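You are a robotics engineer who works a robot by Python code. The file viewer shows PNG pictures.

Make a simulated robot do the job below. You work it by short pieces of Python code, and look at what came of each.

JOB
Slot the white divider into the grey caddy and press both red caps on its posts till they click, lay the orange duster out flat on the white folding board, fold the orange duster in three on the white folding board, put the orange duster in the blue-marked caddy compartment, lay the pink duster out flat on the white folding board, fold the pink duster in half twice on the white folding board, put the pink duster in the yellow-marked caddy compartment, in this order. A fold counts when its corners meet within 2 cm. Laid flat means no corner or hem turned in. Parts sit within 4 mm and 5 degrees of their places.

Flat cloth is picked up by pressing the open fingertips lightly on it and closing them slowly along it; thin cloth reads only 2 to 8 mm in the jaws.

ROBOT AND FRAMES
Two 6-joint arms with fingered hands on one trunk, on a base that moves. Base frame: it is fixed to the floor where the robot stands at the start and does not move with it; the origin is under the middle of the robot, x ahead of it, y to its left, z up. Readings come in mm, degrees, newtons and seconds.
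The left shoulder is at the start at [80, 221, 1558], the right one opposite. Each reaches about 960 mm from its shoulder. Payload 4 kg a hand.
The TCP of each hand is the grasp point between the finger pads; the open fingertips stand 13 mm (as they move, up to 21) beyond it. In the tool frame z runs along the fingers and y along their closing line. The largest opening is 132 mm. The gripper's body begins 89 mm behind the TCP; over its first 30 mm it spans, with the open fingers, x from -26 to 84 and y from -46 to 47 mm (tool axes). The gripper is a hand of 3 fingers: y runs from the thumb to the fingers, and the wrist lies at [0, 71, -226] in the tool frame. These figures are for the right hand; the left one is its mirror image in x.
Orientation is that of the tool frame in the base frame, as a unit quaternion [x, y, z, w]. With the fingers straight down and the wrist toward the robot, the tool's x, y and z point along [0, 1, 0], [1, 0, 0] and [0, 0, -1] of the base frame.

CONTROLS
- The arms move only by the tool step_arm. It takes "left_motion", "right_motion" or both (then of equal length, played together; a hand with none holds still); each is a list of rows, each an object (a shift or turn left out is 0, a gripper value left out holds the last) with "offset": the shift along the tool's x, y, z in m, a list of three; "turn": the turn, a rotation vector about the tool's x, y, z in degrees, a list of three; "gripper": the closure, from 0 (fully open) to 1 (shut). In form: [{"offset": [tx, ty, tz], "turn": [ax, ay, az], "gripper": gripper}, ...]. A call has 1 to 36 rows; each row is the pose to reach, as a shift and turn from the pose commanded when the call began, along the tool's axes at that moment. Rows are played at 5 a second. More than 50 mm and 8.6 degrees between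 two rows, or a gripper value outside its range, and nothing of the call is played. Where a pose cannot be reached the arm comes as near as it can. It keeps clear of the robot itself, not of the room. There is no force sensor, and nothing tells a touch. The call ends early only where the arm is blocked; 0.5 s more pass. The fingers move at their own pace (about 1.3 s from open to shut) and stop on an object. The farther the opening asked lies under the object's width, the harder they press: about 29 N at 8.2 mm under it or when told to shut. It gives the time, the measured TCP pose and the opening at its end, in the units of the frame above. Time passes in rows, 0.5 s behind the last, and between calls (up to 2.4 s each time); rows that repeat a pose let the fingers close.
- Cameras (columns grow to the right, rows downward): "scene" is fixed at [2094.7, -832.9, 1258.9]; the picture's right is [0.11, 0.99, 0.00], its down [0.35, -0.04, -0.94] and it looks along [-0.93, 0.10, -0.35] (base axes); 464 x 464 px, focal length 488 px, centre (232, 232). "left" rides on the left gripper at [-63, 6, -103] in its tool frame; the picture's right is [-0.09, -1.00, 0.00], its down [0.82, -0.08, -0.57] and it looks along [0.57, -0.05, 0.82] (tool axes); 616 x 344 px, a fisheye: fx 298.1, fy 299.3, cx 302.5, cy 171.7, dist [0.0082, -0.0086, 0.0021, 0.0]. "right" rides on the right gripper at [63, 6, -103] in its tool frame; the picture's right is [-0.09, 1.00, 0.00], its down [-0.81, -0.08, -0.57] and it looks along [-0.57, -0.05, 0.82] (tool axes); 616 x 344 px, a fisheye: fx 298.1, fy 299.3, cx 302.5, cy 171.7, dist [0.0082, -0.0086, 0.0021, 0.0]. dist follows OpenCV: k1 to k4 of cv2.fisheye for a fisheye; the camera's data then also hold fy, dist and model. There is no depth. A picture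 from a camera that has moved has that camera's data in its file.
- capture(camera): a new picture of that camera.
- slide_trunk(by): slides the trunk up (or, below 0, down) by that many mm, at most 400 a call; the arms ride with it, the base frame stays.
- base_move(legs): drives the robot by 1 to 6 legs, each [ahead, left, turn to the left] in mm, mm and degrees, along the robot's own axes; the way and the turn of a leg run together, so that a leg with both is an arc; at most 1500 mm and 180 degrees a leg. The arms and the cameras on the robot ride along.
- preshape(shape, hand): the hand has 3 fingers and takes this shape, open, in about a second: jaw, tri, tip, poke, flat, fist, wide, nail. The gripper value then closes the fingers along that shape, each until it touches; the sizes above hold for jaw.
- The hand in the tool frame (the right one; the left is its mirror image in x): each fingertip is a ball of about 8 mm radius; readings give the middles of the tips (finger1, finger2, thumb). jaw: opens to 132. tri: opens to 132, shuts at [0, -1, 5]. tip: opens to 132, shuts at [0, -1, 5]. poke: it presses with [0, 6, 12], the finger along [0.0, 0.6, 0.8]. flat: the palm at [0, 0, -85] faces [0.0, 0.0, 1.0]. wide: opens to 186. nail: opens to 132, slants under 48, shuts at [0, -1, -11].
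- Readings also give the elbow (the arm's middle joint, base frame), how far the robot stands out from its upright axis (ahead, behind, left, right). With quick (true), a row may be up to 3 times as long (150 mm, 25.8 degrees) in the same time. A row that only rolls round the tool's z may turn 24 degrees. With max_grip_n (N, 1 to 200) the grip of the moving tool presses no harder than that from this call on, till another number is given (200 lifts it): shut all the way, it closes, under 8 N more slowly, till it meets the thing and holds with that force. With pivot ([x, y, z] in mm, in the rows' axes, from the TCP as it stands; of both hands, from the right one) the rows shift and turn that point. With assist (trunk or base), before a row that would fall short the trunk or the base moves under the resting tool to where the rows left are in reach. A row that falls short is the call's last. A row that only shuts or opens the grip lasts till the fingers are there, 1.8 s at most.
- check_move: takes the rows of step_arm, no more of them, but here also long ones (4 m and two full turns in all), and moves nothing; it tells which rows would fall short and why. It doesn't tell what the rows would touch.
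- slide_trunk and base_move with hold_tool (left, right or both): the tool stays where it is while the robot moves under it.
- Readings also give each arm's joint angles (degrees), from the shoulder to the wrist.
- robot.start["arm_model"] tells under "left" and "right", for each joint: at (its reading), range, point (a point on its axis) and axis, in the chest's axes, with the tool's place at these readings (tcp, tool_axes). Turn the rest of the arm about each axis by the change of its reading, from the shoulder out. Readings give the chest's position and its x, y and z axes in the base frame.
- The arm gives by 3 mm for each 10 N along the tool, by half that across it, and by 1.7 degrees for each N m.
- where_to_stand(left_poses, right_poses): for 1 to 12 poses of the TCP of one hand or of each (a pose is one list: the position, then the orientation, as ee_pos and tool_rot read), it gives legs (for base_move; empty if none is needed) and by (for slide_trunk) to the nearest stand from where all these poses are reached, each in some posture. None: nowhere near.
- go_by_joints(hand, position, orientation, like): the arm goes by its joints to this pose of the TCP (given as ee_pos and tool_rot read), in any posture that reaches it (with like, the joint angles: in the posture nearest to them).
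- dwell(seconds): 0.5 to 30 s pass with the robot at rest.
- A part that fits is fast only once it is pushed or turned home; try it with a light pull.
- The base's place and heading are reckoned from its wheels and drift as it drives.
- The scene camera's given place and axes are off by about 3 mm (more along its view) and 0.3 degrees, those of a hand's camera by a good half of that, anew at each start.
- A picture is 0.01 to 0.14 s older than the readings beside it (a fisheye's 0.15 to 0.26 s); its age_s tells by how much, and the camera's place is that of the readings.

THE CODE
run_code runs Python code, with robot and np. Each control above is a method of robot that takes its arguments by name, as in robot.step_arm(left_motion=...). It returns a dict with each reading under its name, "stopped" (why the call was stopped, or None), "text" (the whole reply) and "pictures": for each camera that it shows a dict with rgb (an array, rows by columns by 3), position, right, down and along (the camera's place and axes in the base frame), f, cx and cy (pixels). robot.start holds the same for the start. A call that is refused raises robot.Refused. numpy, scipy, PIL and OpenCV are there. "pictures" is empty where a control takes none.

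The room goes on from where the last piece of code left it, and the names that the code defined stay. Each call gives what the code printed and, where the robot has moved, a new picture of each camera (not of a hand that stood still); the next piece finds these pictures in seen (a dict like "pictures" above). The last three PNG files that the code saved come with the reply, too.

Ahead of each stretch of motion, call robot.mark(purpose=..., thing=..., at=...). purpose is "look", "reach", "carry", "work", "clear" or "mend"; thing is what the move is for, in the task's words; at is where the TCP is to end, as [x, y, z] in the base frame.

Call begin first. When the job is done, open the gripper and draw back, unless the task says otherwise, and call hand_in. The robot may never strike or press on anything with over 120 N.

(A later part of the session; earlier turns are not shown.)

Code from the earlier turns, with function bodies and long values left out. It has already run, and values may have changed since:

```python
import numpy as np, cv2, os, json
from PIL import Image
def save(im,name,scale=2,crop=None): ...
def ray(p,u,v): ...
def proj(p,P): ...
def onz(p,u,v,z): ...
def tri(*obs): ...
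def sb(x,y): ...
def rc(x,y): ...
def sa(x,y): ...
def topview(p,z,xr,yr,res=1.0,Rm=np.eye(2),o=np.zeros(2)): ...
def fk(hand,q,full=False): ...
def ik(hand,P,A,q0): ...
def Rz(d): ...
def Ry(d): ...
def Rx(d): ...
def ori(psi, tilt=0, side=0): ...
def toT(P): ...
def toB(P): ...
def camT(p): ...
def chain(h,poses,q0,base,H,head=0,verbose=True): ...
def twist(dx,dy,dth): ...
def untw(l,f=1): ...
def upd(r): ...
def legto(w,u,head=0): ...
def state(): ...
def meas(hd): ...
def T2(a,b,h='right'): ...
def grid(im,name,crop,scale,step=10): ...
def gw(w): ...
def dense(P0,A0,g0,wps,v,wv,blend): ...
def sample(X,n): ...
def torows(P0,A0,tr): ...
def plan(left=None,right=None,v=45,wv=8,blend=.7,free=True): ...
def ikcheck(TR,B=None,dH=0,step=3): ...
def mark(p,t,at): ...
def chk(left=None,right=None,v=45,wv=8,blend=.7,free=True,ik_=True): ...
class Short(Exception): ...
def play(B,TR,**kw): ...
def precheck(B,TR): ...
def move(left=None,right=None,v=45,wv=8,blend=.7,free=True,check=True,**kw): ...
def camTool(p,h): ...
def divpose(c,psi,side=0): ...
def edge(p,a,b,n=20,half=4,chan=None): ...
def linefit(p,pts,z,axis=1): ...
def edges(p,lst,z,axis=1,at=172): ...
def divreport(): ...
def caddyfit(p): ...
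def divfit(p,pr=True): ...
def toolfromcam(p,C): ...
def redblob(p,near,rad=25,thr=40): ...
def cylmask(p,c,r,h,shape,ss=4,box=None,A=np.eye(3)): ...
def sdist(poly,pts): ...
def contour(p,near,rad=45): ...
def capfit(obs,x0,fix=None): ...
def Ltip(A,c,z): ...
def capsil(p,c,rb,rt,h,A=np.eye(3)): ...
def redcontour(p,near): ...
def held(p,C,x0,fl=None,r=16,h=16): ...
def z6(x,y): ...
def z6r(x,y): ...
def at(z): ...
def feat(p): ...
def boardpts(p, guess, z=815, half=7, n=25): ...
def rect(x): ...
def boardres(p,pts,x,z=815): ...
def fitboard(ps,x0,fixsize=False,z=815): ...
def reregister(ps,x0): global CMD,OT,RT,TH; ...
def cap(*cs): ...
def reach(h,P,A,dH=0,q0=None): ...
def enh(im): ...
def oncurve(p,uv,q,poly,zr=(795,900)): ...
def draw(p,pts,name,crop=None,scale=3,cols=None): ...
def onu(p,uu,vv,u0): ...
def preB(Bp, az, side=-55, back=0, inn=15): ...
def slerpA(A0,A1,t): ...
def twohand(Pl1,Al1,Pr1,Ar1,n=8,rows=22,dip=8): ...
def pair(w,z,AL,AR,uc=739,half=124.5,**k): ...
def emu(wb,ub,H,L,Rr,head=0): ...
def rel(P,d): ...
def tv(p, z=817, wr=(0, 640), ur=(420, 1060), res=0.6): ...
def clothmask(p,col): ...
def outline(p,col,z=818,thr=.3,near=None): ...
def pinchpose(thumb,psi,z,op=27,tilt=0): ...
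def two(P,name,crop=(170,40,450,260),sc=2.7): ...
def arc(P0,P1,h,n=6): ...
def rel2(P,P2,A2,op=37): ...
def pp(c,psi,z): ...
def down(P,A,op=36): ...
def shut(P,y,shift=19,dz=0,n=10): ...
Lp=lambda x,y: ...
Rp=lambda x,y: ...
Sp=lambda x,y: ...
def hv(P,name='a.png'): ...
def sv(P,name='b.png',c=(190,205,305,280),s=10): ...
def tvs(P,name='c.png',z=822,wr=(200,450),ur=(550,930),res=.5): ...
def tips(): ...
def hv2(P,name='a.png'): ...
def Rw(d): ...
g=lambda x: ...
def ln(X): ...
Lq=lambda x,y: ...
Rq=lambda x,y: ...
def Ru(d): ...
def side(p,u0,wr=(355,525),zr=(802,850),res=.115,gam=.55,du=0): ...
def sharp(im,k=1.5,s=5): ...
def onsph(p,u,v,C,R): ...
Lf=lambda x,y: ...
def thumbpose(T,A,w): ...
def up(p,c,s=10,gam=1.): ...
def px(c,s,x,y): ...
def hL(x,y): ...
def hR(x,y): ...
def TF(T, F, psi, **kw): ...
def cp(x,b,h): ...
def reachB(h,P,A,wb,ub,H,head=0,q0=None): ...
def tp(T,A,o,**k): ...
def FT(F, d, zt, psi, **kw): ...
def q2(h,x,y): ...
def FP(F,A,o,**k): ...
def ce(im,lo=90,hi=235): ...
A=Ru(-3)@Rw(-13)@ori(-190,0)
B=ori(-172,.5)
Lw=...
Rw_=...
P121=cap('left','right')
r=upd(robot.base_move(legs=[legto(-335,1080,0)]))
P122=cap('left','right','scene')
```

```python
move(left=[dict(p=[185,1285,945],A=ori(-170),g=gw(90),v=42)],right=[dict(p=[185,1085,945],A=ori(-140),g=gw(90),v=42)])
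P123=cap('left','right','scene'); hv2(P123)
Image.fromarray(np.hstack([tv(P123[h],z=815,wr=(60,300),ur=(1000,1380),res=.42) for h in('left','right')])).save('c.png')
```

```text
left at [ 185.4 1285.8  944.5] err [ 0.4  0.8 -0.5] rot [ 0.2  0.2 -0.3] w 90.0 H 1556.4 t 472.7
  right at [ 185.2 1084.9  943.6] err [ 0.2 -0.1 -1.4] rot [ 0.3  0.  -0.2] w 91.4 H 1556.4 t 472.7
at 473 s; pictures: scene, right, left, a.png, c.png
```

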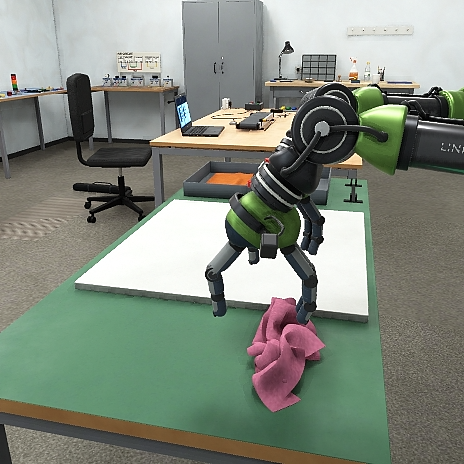

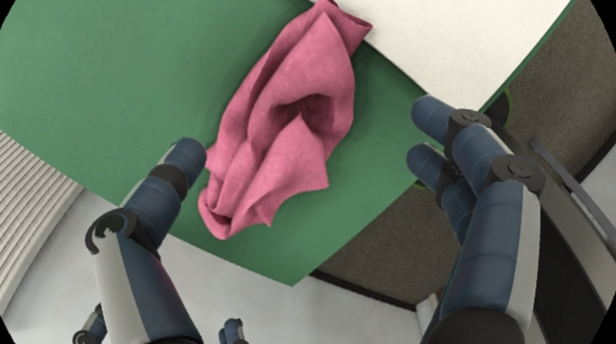

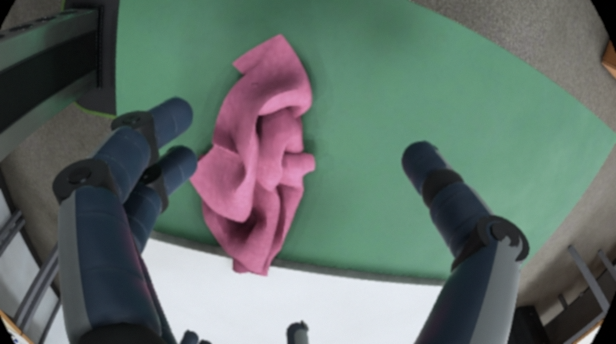

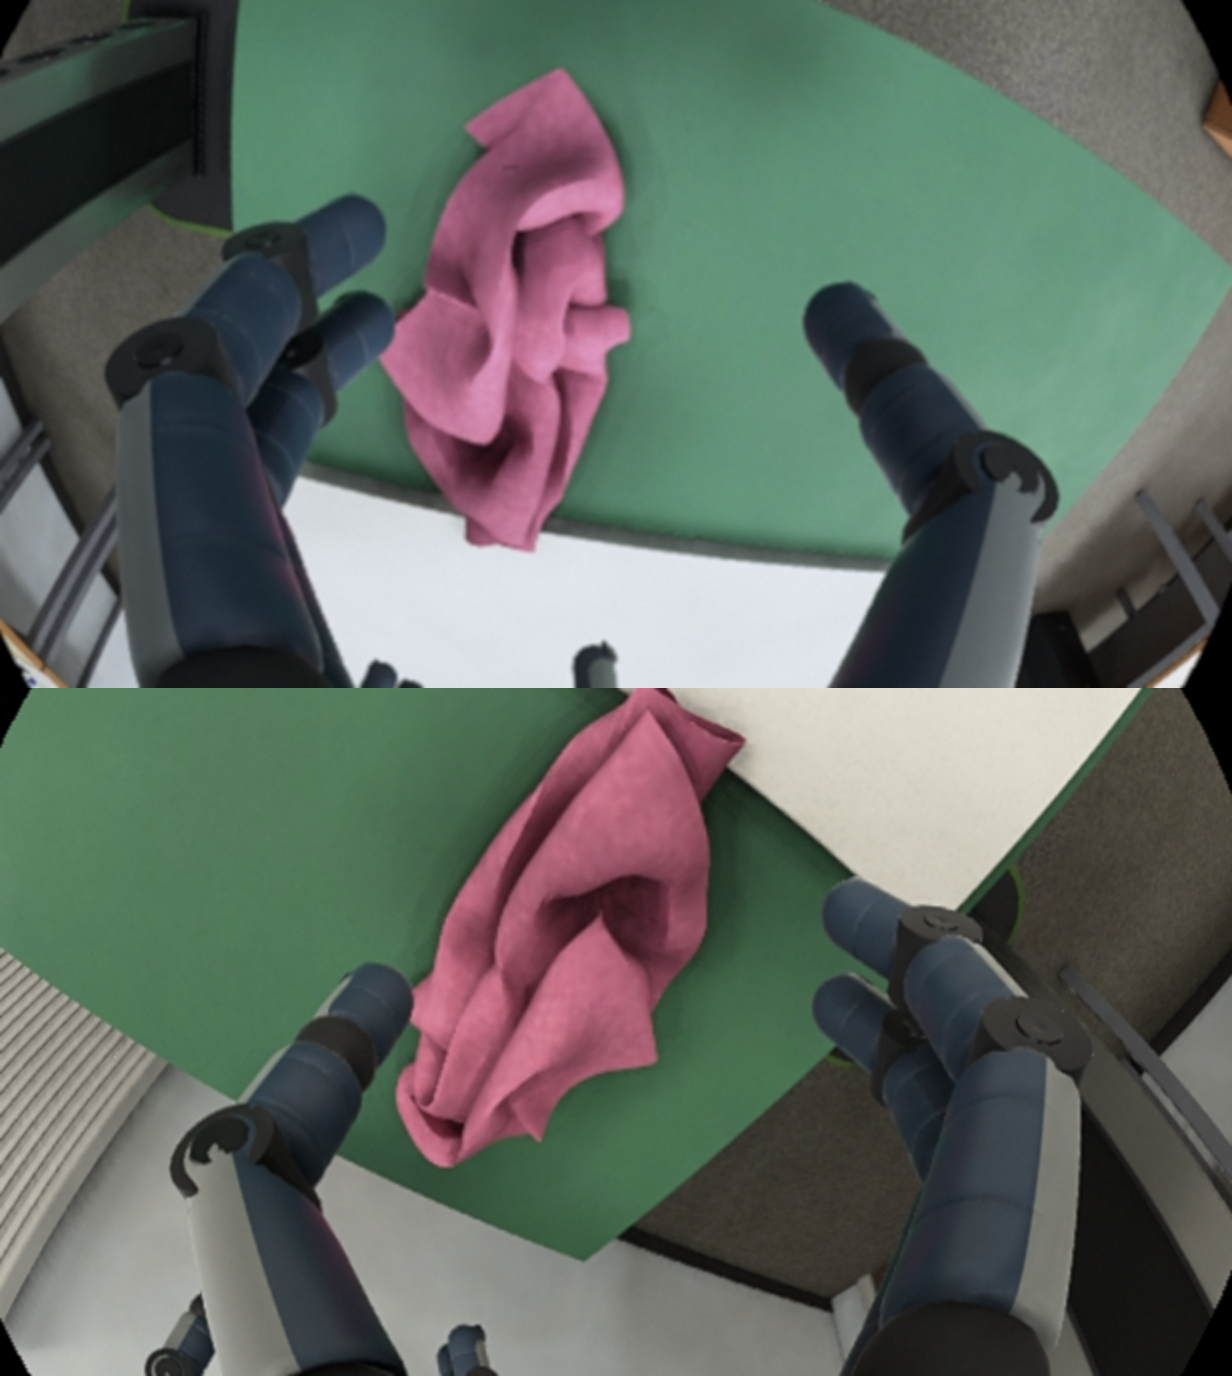

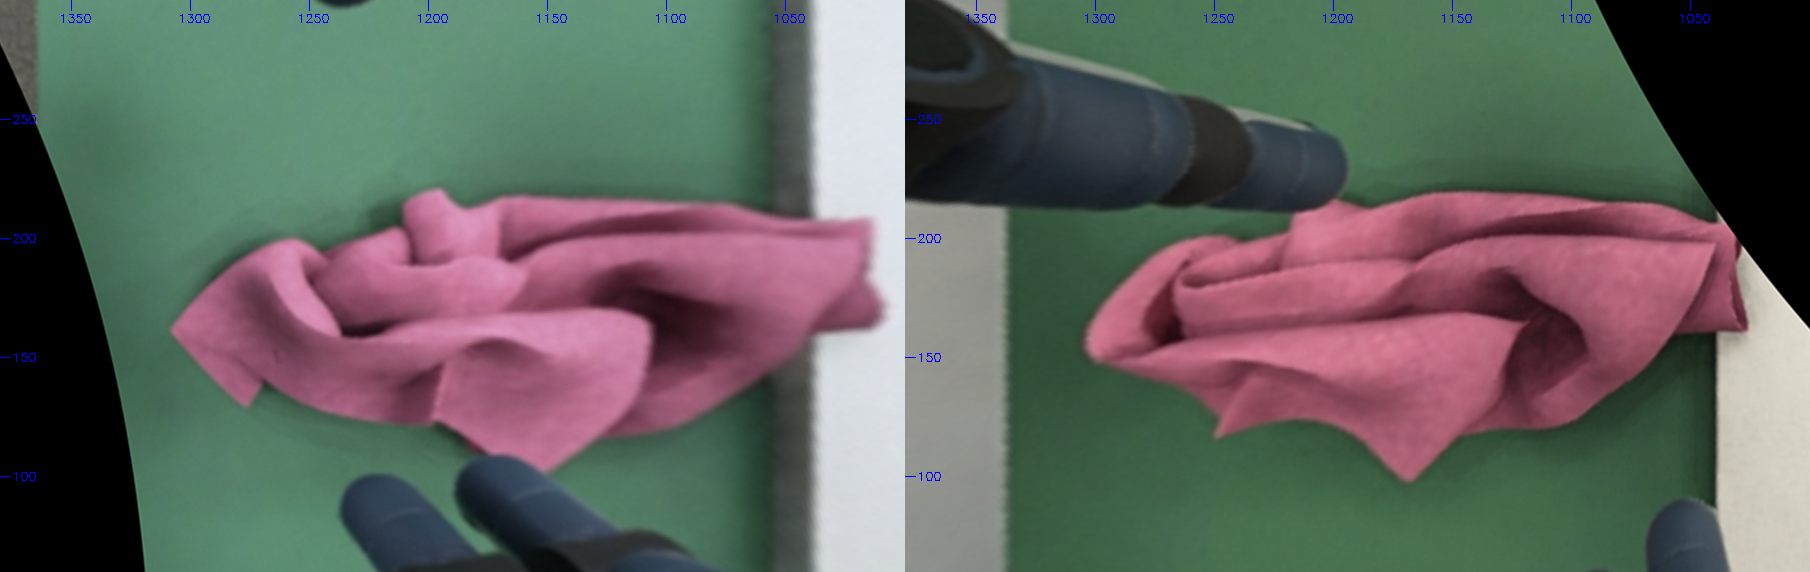

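```python
Image.fromarray(np.hstack([up(P123['left'],(175,20,335,290),5,.85),up(P123['right'],(185,0,385,270),5,.85)])).save('a.png')
Image.fromarray(np.hstack([up(P122['right'],(320,220,430,344),8,.85),up(P122['left'],(105,0,215,124),8,.85)])).save('b.png')
```

```text
at 473 s; pictures: a.png, b.png
```

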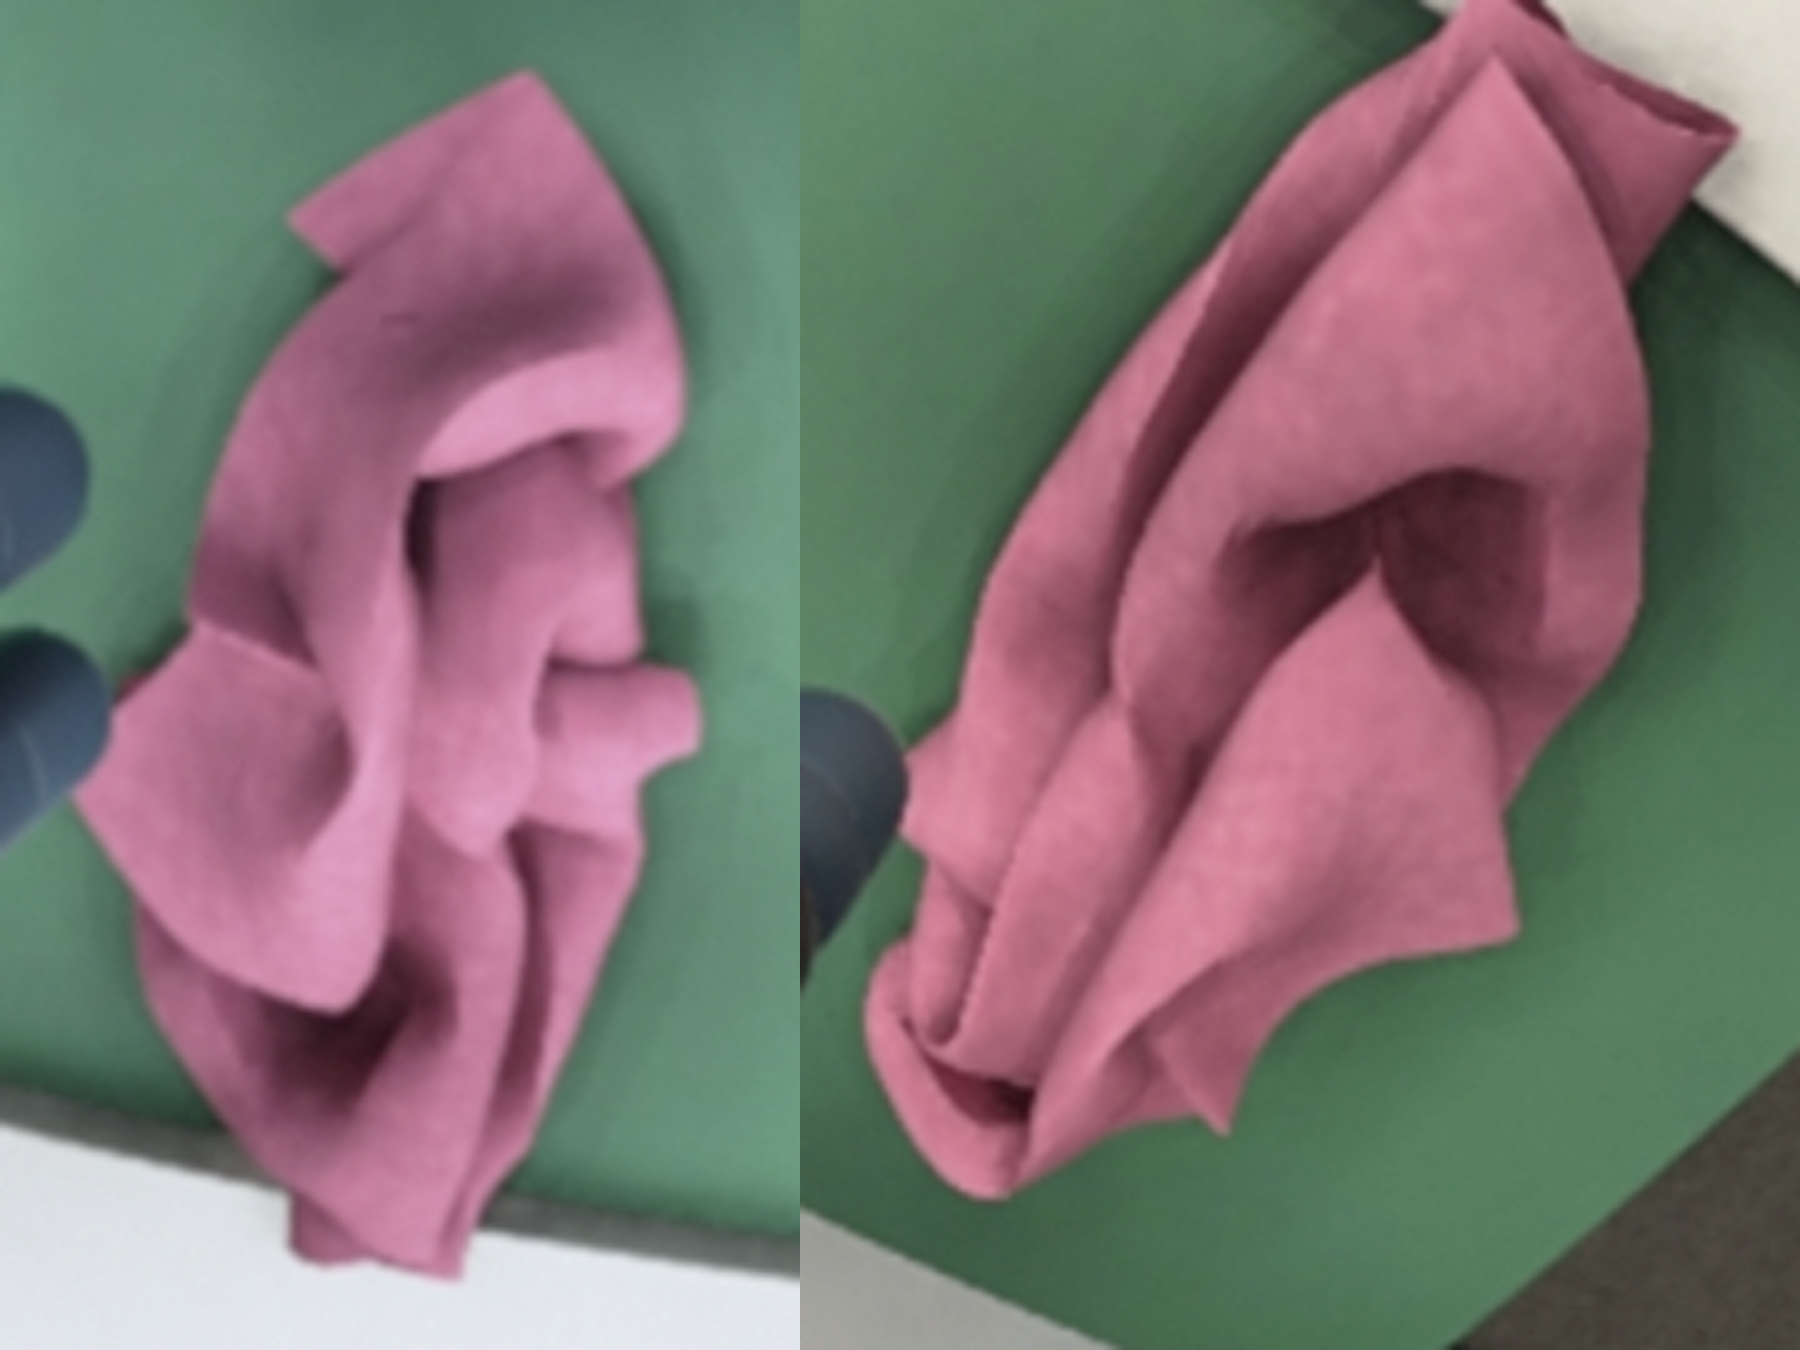

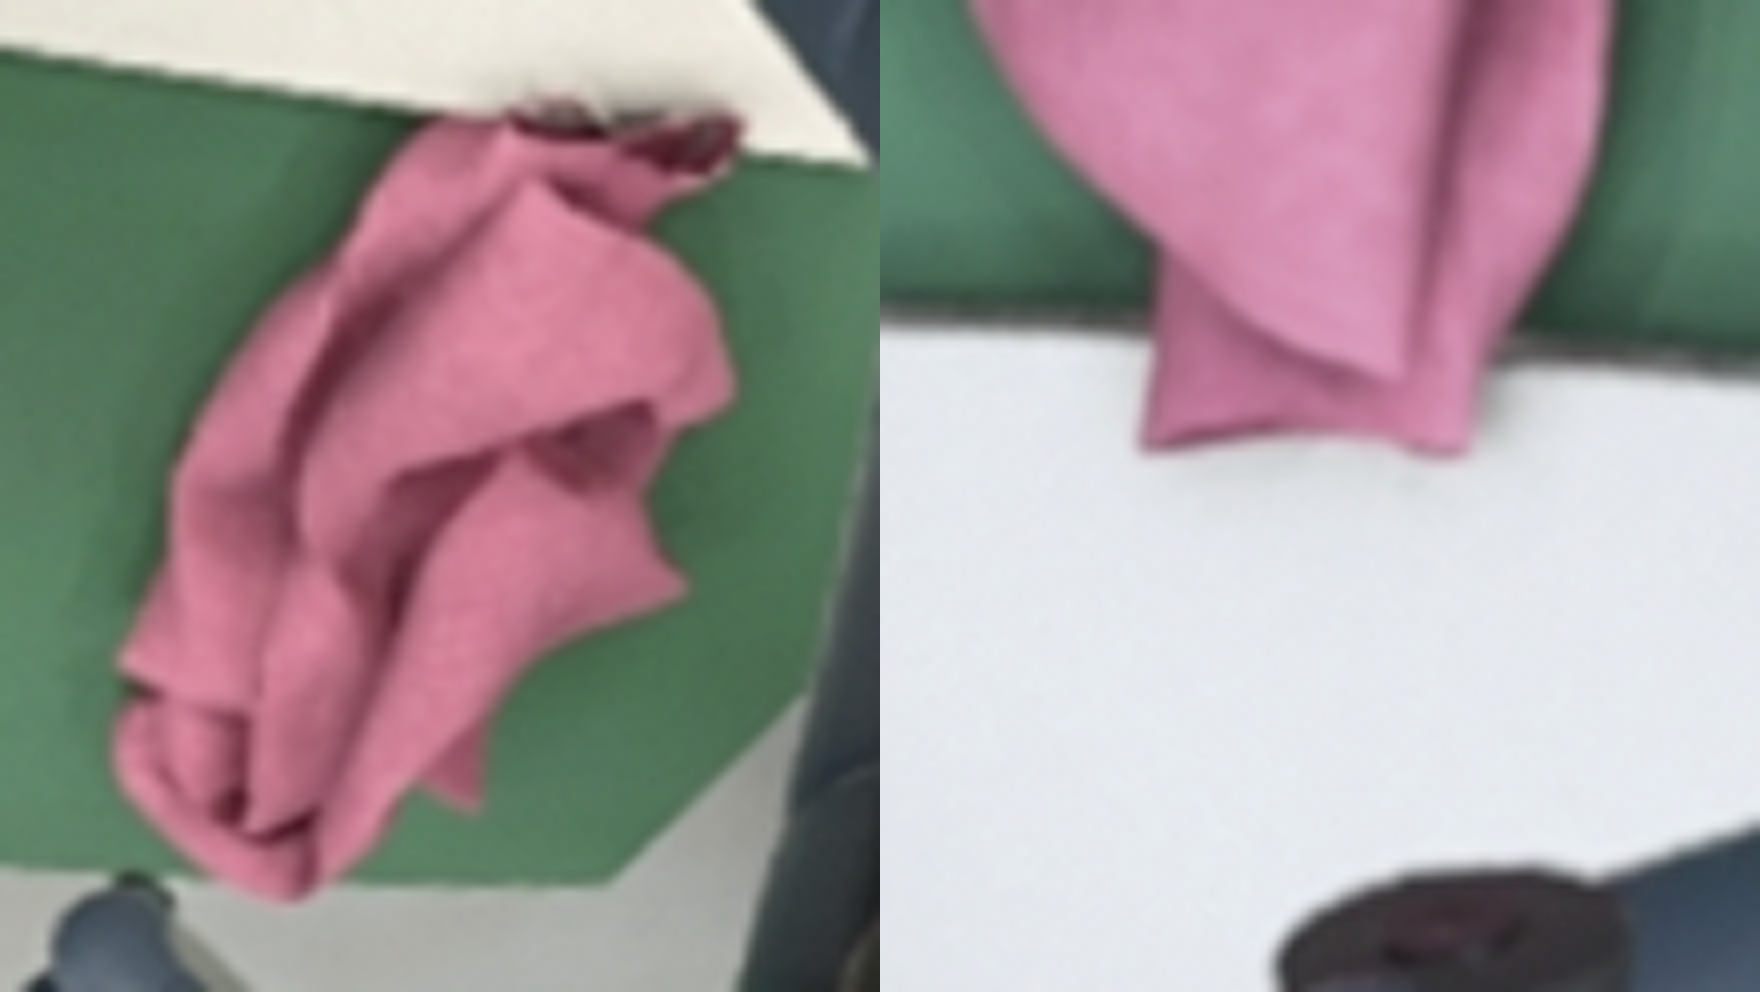

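```python
l=lambda x,y:px((175,20),5,x,y); r_=lambda x,y:px((185,0),5,x-800,y); s_=lambda x,y:px((235,285),8,x,y); r2=lambda x,y:px((320,220),8,x,y)
PL,PR,PS=P123['left'],P123['right'],P122['scene']
print('A',tri((PL,*l(73,797)),(PR,*r_(1522,937)),(PS,*s_(723,486))),tri((PL,*l(73,797)),(PR,*r_(1522,937))),tri((P122['right'],*r2(690,591)),(PR,*r_(1522,937)),(PS,*s_(723,486))))
print('K',tri((PL,*l(193,620)),(PR,*r_(1226,1138)),(PS,*s_(555,517))))
print('apex',tri((PL,*l(345,1012)),(PR,*r_(1378,560))))
print('B',tri((PL,*l(286,216)),(PS,*s_(530,915))),'C',tri((PL,*l(530,68)),(PS,*s_(310,1018))))
def curve3(p1,pts1,p2,poly2,zr=(800,870)):
    # points of view 1, matched to a polyline of view 2
    out=[]; poly=np.array(poly2,float); D=np.concatenate([np.linspace(a,b,30) for a,b in zip(poly[:-1],poly[1:])])
    for q in pts1:
        zs=np.arange(*zr,.5); X=np.array([onz(p1,*q,z) for z in zs]); uv=proj(p2,X)
        d=np.min(np.linalg.norm(uv[:,None]-D[None],axis=2),1); i=d.argmin(); out.append((X[i].round(1).tolist(),round(d[i],1)))
    return out
print('edge1',curve3(PL,[l(105,850),l(140,900),l(190,950),l(260,990)],PR,[r_(*q) for q in[(1522,937),(1505,810),(1490,710),(1440,660),(1378,560)]]))
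print('edge2',curve3(PL,[l(115,720),l(150,670)],PR,[r_(*q) for q in[(1522,937),(1400,958),(1310,990),(1260,1050),(1226,1138)]]))
```

```text
A (array([ 101.4, 1161.9,  822.4]), [5.1, 1.9, 4.5]) (array([ 104.5, 1160.9,  827.7]), [1.2, 1.2]) (array([  98.3, 1163.5,  818. ]), [2.8, 2.7, 1.1])
K (array([ 129.1, 1220.2,  846.2]), [1.7, 1.1, 1.9])
apex (array([ 166.3, 1115.5,  822.8]), [0.4, 0.4])
B (array([ 125.2, 1271.1,  795.8]), [0.4, 0.4]) C (array([ 159.9, 1305.7,  795.5]), [1.1, 1.1])
edge1 [([112.9, 1150.7, 828.5], np.float64(0.3)), ([121.3, 1142.1, 831.0], np.float64(0.3)), ([132.3, 1130.6, 830.0], np.float64(0.2)), ([147.7, 1122.8, 829.0], np.float64(0.1))]
edge2 [([111.6, 1177.0, 821.5], np.float64(0.2)), ([116.8, 1187.6, 818.0], np.float64(0.3))]
at 473 s; pictures: none, as the robot has not moved
```

```python
state()
G=np.array([122,1164,828.])
for h,pss in(('right',(-140,-150,-160,-170)),('left',(-170,-190,-210))):
    for ps_ in pss:
        q=None; out=[]
        for tl in(-10,-20,-30,-40,-50):
            q,e=reach(h,G,ori(ps_,tl),q0=q); out.append((tl,[q[0]]+q[3:],e))
        print(h,ps_,out[2:])
```

```text
t 472.7 base [-337.  1093.5] -0.1 H 1556.4
left [ 185.4 1285.8  944.5] y [-0.99, -0.17, 0.0] z [-0.003, 0.003, -1.0] psi -170.3 w 90.0 [-6.4, -1.1, 0.0, 95.9, -12.5, -56.7, -160.7]
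right [ 185.2 1084.9  943.6] y [-0.77, -0.64, -0.0] z [-0.0, 0.004, -1.0] psi -140.2 w 91.4 [-23.3, 6.1, 0.0, 87.3, 13.1, -55.2, 159.7]
right -140 [(-30, [-38.0, 65.0, 7.0, 7.0, 172.0], 9.8), (-40, [-39.0, 59.0, 7.0, 24.0, 172.0], 14.1), (-50, [-41.0, 48.0, 7.0, 42.0, 172.0], 18.6)]
right -150 [(-30, [-41.0, 65.0, 56.0, 13.0, 129.0], 0.0), (-40, [-42.0, 58.0, 27.0, 27.0, 157.0], 0.0), (-50, [-43.0, 45.0, 19.0, 45.0, 167.0], 0.0)]
right -160 [(-30, [-47.0, 63.0, 78.0, 25.0, 113.0], 0.0), (-40, [-49.0, 55.0, 54.0, 36.0, 138.0], 0.0), (-50, [-51.0, 42.0, 40.0, 52.0, 153.0], 0.0)]
right -170 [(-30, [-51.0, 60.0, 87.0, 38.0, 111.0], 0.0), (-40, [-54.0, 51.0, 69.0, 47.0, 130.0], 0.0), (-50, [-57.0, 35.0, 56.0, 61.0, 145.0], 0.0)]
left -170 [(-30, [-41.0, 69.0, -88.0, -47.0, -71.0], 0.0), (-40, [-45.0, 61.0, -102.0, -56.0, -55.0], 0.0), (-50, [-49.0, 48.0, -113.0, -68.0, -42.0], 0.0)]
left -190 [(-30, [-30.0, 74.0, -109.0, -20.0, -63.0], 0.0), (-40, [-32.0, 67.0, -135.0, -32.0, -36.0], 0.0), (-50, [-34.0, 56.0, -147.0, -48.0, -24.0], 0.0)]
left -210 [(-30, [-16.0, 74.0, -62.0, 15.0, -124.0], 0.0), (-40, [-14.0, 67.0, -34.0, 29.0, -152.0], 0.0), (-50, [-12.0, 56.0, -25.0, 46.0, -162.0], 0.0)]
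at 473 s; pictures: none, as the robot has not moved
```

```python
for z in(796,802): print(z,[onz(PS,*s_(*q),z).round(1) for q in[(683,600),(565,598),(675,530)]])
print('left bit',onz(PL,*l(125,680),803))
# scene camera against the present frame: board and table corners
for nm,X in[('board near-left',[28.5,1042.3,815]),('board far-left',[611.5,1042.3,815]),('board near-left foot',[28.5,1042.3,800])]: print(nm,proj(PS,np.array(X,float)).round(1),proj(PL,np.array(X,float)).round(1),proj(PR,np.array(X,float)).round(1))
Image.fromarray(np.hstack([up(PS,(290,300,380,380),10,.6)])).save('b.png')
print(onz(PL,*q2('left',297,477),815),onz(PR,*q2('right',960,905),815))
```

```text
796 [array([ 104.6, 1170.1,  796. ]), array([ 127.5, 1174.8,  796. ]), array([ 107.7, 1146.1,  796. ])]
802 [array([ 104.4, 1178.8,  802. ]), array([ 127.1, 1183.5,  802. ]), array([ 107.5, 1155.1,  802. ])]
left bit [ 108.3 1173.5  803. ]
board near-left [368.4 314.9] [135.9 232.1] [463.3 131.4]
board far-left [ 73.5 281.6] [498.8 286.5] [  -6.8 -121.2]
board near-left foot [367.6 322.3] [140.2 224. ] [456.9 124.3]
[  45.9 1036.7  815. ] [  33.2 1014.8  815. ]
at 473 s; pictures: b.png
```

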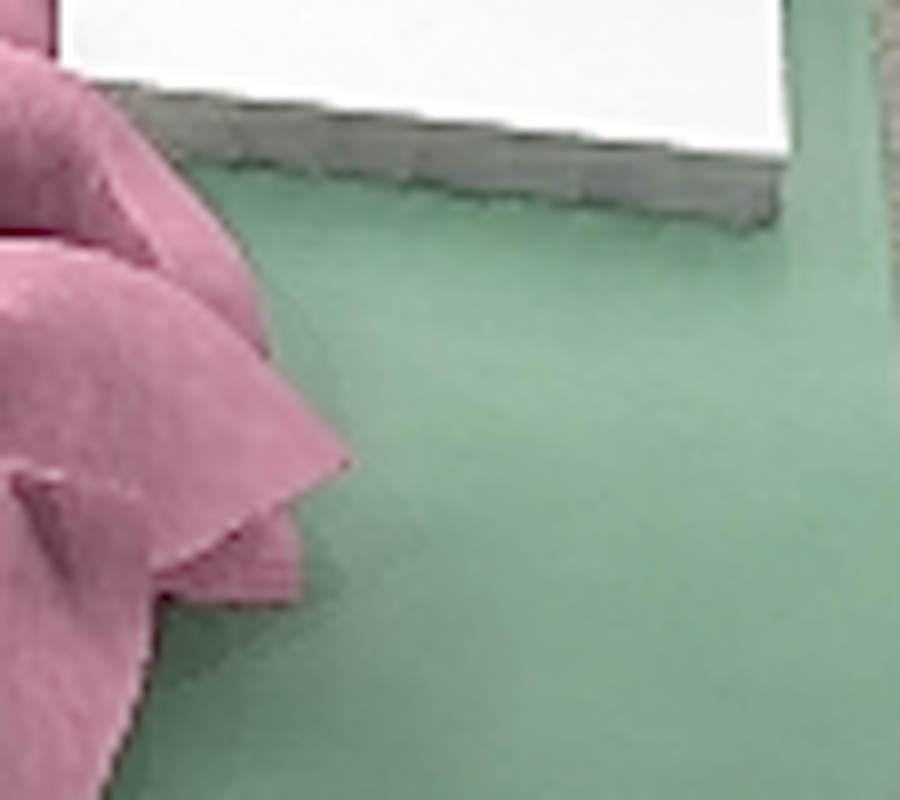

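```python
import inspect
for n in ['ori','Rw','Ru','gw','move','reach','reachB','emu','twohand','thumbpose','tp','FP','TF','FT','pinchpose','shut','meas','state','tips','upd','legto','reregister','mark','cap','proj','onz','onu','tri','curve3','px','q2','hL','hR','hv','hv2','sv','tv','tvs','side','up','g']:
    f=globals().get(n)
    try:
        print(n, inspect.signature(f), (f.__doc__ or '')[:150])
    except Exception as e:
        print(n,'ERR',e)
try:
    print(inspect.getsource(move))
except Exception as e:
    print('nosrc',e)
state()
```

```text
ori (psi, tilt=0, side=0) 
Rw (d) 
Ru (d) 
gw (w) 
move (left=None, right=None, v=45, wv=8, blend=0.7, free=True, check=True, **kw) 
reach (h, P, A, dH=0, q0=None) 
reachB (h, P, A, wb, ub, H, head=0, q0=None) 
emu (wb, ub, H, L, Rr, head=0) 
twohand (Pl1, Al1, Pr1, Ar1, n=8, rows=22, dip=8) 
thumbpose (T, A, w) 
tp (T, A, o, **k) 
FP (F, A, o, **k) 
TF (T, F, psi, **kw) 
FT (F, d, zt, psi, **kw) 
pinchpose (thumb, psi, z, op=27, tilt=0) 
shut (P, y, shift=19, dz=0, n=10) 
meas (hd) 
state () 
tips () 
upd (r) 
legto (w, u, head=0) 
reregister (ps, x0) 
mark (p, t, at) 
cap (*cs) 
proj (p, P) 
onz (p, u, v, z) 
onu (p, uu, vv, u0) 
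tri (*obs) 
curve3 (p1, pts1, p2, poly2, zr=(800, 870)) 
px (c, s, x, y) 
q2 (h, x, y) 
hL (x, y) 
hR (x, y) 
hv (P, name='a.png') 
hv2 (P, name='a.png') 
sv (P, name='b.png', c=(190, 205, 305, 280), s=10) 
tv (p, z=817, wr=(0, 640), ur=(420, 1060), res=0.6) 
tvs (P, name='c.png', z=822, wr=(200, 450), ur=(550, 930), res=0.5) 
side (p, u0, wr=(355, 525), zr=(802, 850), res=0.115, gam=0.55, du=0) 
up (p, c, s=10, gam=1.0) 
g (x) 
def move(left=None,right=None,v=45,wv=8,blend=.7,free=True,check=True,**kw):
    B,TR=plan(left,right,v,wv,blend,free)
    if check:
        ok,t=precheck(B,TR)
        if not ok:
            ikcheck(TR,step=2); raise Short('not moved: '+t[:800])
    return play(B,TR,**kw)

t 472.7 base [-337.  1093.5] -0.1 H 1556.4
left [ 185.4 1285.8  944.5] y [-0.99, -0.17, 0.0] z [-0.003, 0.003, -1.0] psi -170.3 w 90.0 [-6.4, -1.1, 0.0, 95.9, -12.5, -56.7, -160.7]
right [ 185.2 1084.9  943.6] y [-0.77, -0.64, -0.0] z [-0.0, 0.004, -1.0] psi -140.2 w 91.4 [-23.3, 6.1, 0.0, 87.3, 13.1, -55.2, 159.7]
at 473 s; pictures: none, as the robot has not moved
```

```python
P0=cap('left','right','scene')
hv2(P0,'a.png')
Image.fromarray(cv2.resize(P0['scene']['rgb'],None,fx=2.5,fy=2.5,interpolation=cv2.INTER_CUBIC)).save('b.png')
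tvs(P0,'c.png',z=820,wr=(40,300),ur=(980,1340),res=.5)
```

```text
at 473 s; pictures: a.png, b.png, c.png
```

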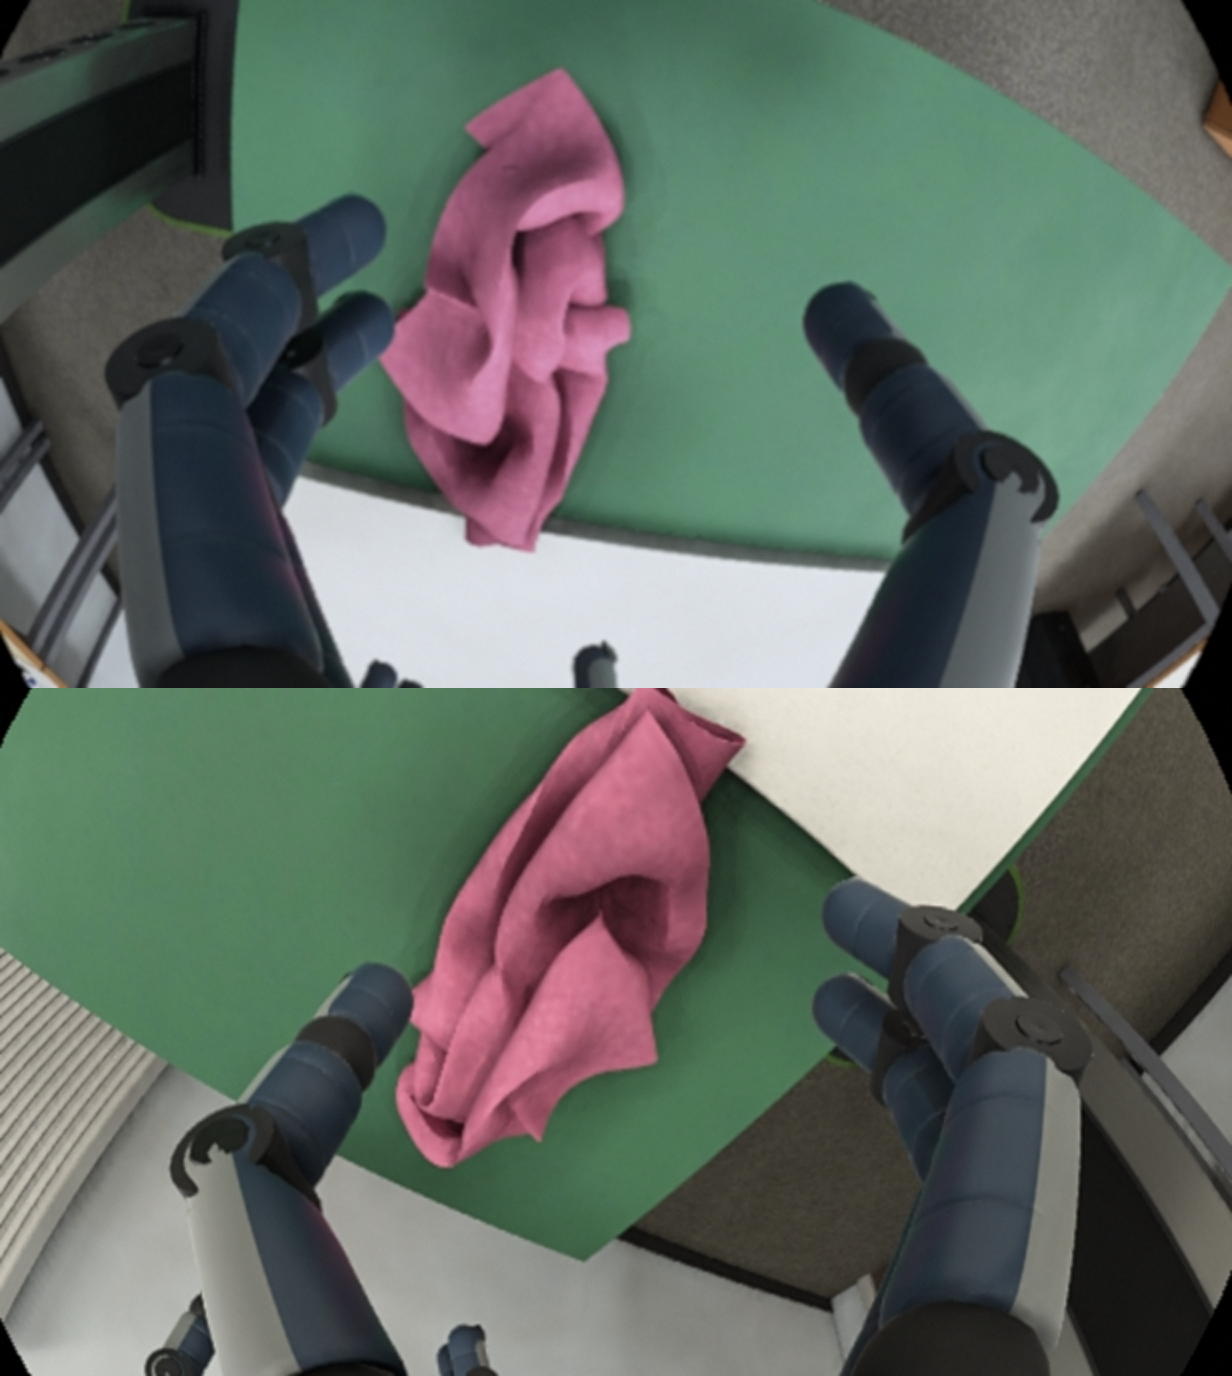

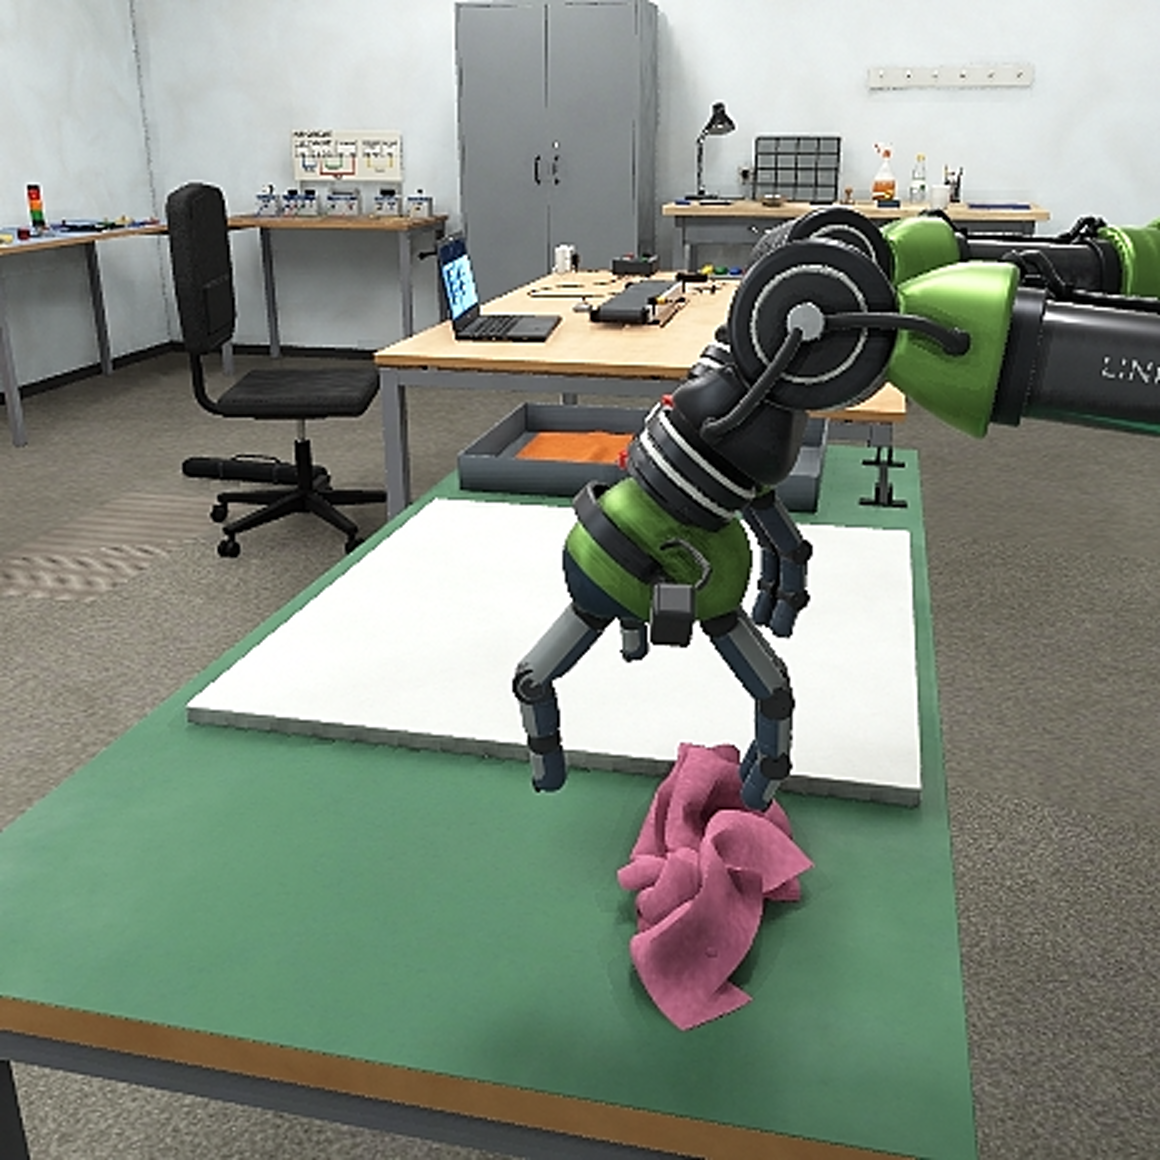

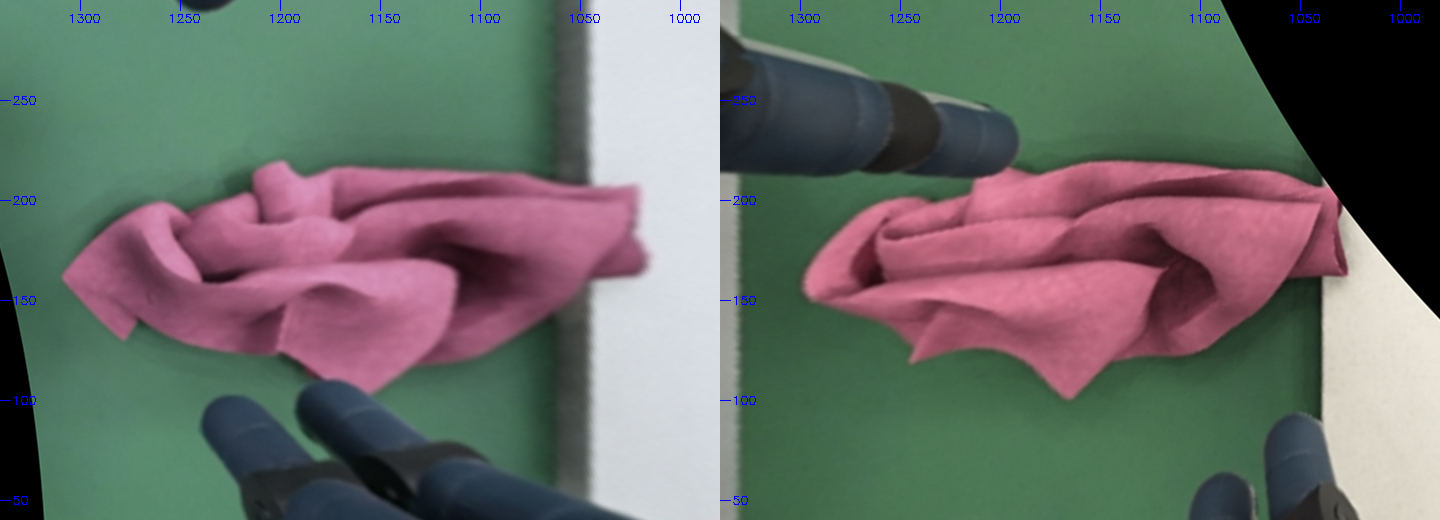

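```python
for tl in (-33,-42,-50):
  for psi in (-170,-180):
    A_=ori(psi,tl)
    W=[FP([80,1157,840],A_,50),FP([92,1159,813],A_,50),FP([116,1163,814],A_,40),FP([122,1164,830],A_,0)]
    print(tl,psi,[reach('left',w['p'],w['A']) for w in W[1:3]])
    B,TR=plan(W,None,45,8,.7,True); print(precheck(B,TR)[1][:200])
print(robot.start['arm_model']['left'])
```

```text
-33 -170 [([-43.0, -8.0, 0.0, 70.0, -91.0, -50.0, -67.0], 0.0), ([-40.0, -6.0, 0.0, 68.0, -93.0, -47.0, -67.0], 0.0)]
every row is in reach
-33 -180 [([-39.0, -11.0, 0.0, 73.0, -99.0, -37.0, -66.0], 0.0), ([-35.0, -9.0, 0.0, 70.0, -102.0, -34.0, -64.0], 0.0)]
every row is in reach
-42 -170 [([-47.0, -7.0, 0.0, 64.0, -102.0, -59.0, -55.0], 0.0), ([-44.0, -5.0, 0.0, 61.0, -105.0, -56.0, -54.0], 0.0)]
every row is in reach
-42 -180 [([-17.0, -15.0, 0.0, 71.0, 2.0, 25.0, -172.0], 67.4), ([-16.0, -12.0, 0.0, 68.0, 1.0, 25.0, -172.0], 63.7)]
every row is in reach
-50 -170 [([-51.0, -5.0, 0.0, 55.0, -109.0, -68.0, -47.0], 0.0), ([-47.0, -3.0, 0.0, 52.0, -113.0, -65.0, -45.0], 0.0)]
every row is in reach
-50 -180 [([-17.0, -14.0, 0.0, 64.0, 2.0, 39.0, -172.0], 71.1), ([-16.0, -11.0, 0.0, 61.0, 2.0, 39.0, -172.0], 67.3)]
every row is in reach
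{'at': [-27.08, 44.78, 0.0, 33.8, 18.6, -114.05, 29.22], 'range': [[-107.0, 107.0], [-66.0, 124.0], [0.0, 0.0], [2.0, 147.0], [-164.0, 164.0], [-115.0, 115.0], [-172.0, 172.0]], 'point': [[74.2, 222.2, 103.8], [74.5, 222.1, 0.2], [145.4, 186.0, -79.4], [334.5, 89.4, -238.2], [423.6, 44.0, -296.7], [626.7, -59.8, -342.0], [582.0, -59.8, -395.9]], 'axis': [[-0.0035, 0.0008, 1.0], [-0.4552, -0.8904, -0.0009], [0.0, 0.0, 0.0], [-0.4552, -0.8904, -0.0009], [-0.8735, 0.4463, 0.1946], [-0.3763, -0.8724, 0.3121], [0.6382, 0.0001, 0.7699]], 'slides': [False, False, False, False, False, False, False], 'tcp': [557.3, -59.9, -568.0], 'tool_axes': [[0.0005, 1.0, -0.0006], [1.0, -0.0005, 0.006], [0.006, -0.0006, -1.0]]}
at 473 s; pictures: scene
```

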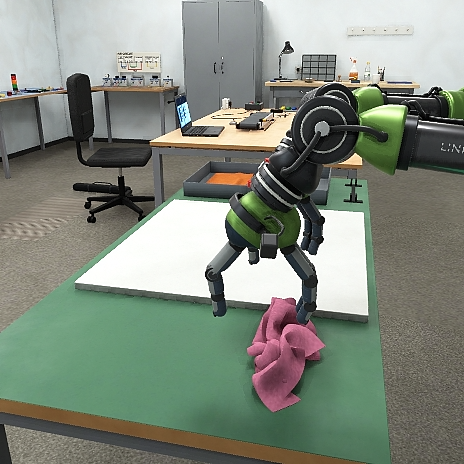

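```python
A_=ori(-170,-42)
W=[FP([95,1215,895],ori(-170,-22),65),FP([76,1160,842],A_,50),FP([90,1159,814],A_,50,v=20)]
mark('reach','pink duster corner',W[-1]['p'])
move(left=W,v=42,wv=8)
tips()
P1=cap('left','right','scene')
hv2(P1,'a.png'); sv(P1,'b.png',c=(230,270,400,420),s=7)
```

```text
left at [ 111.9 1161.3  841.7] err [ 0.7 -1.4  1.6] rot [ 0.  -0.1  0.4] w 50.2 H 1556.4 t 474.8
left [[89.8, 1169.4, 814.5], [92.6, 1145.6, 815.3], [139.5, 1166.1, 861.7]]
right [[151.4, 1041.7, 936.9], [137.9, 1060.6, 938.8], [226.7, 1119.7, 939.1]]
at 475 s; pictures: scene, left, a.png, b.png
```

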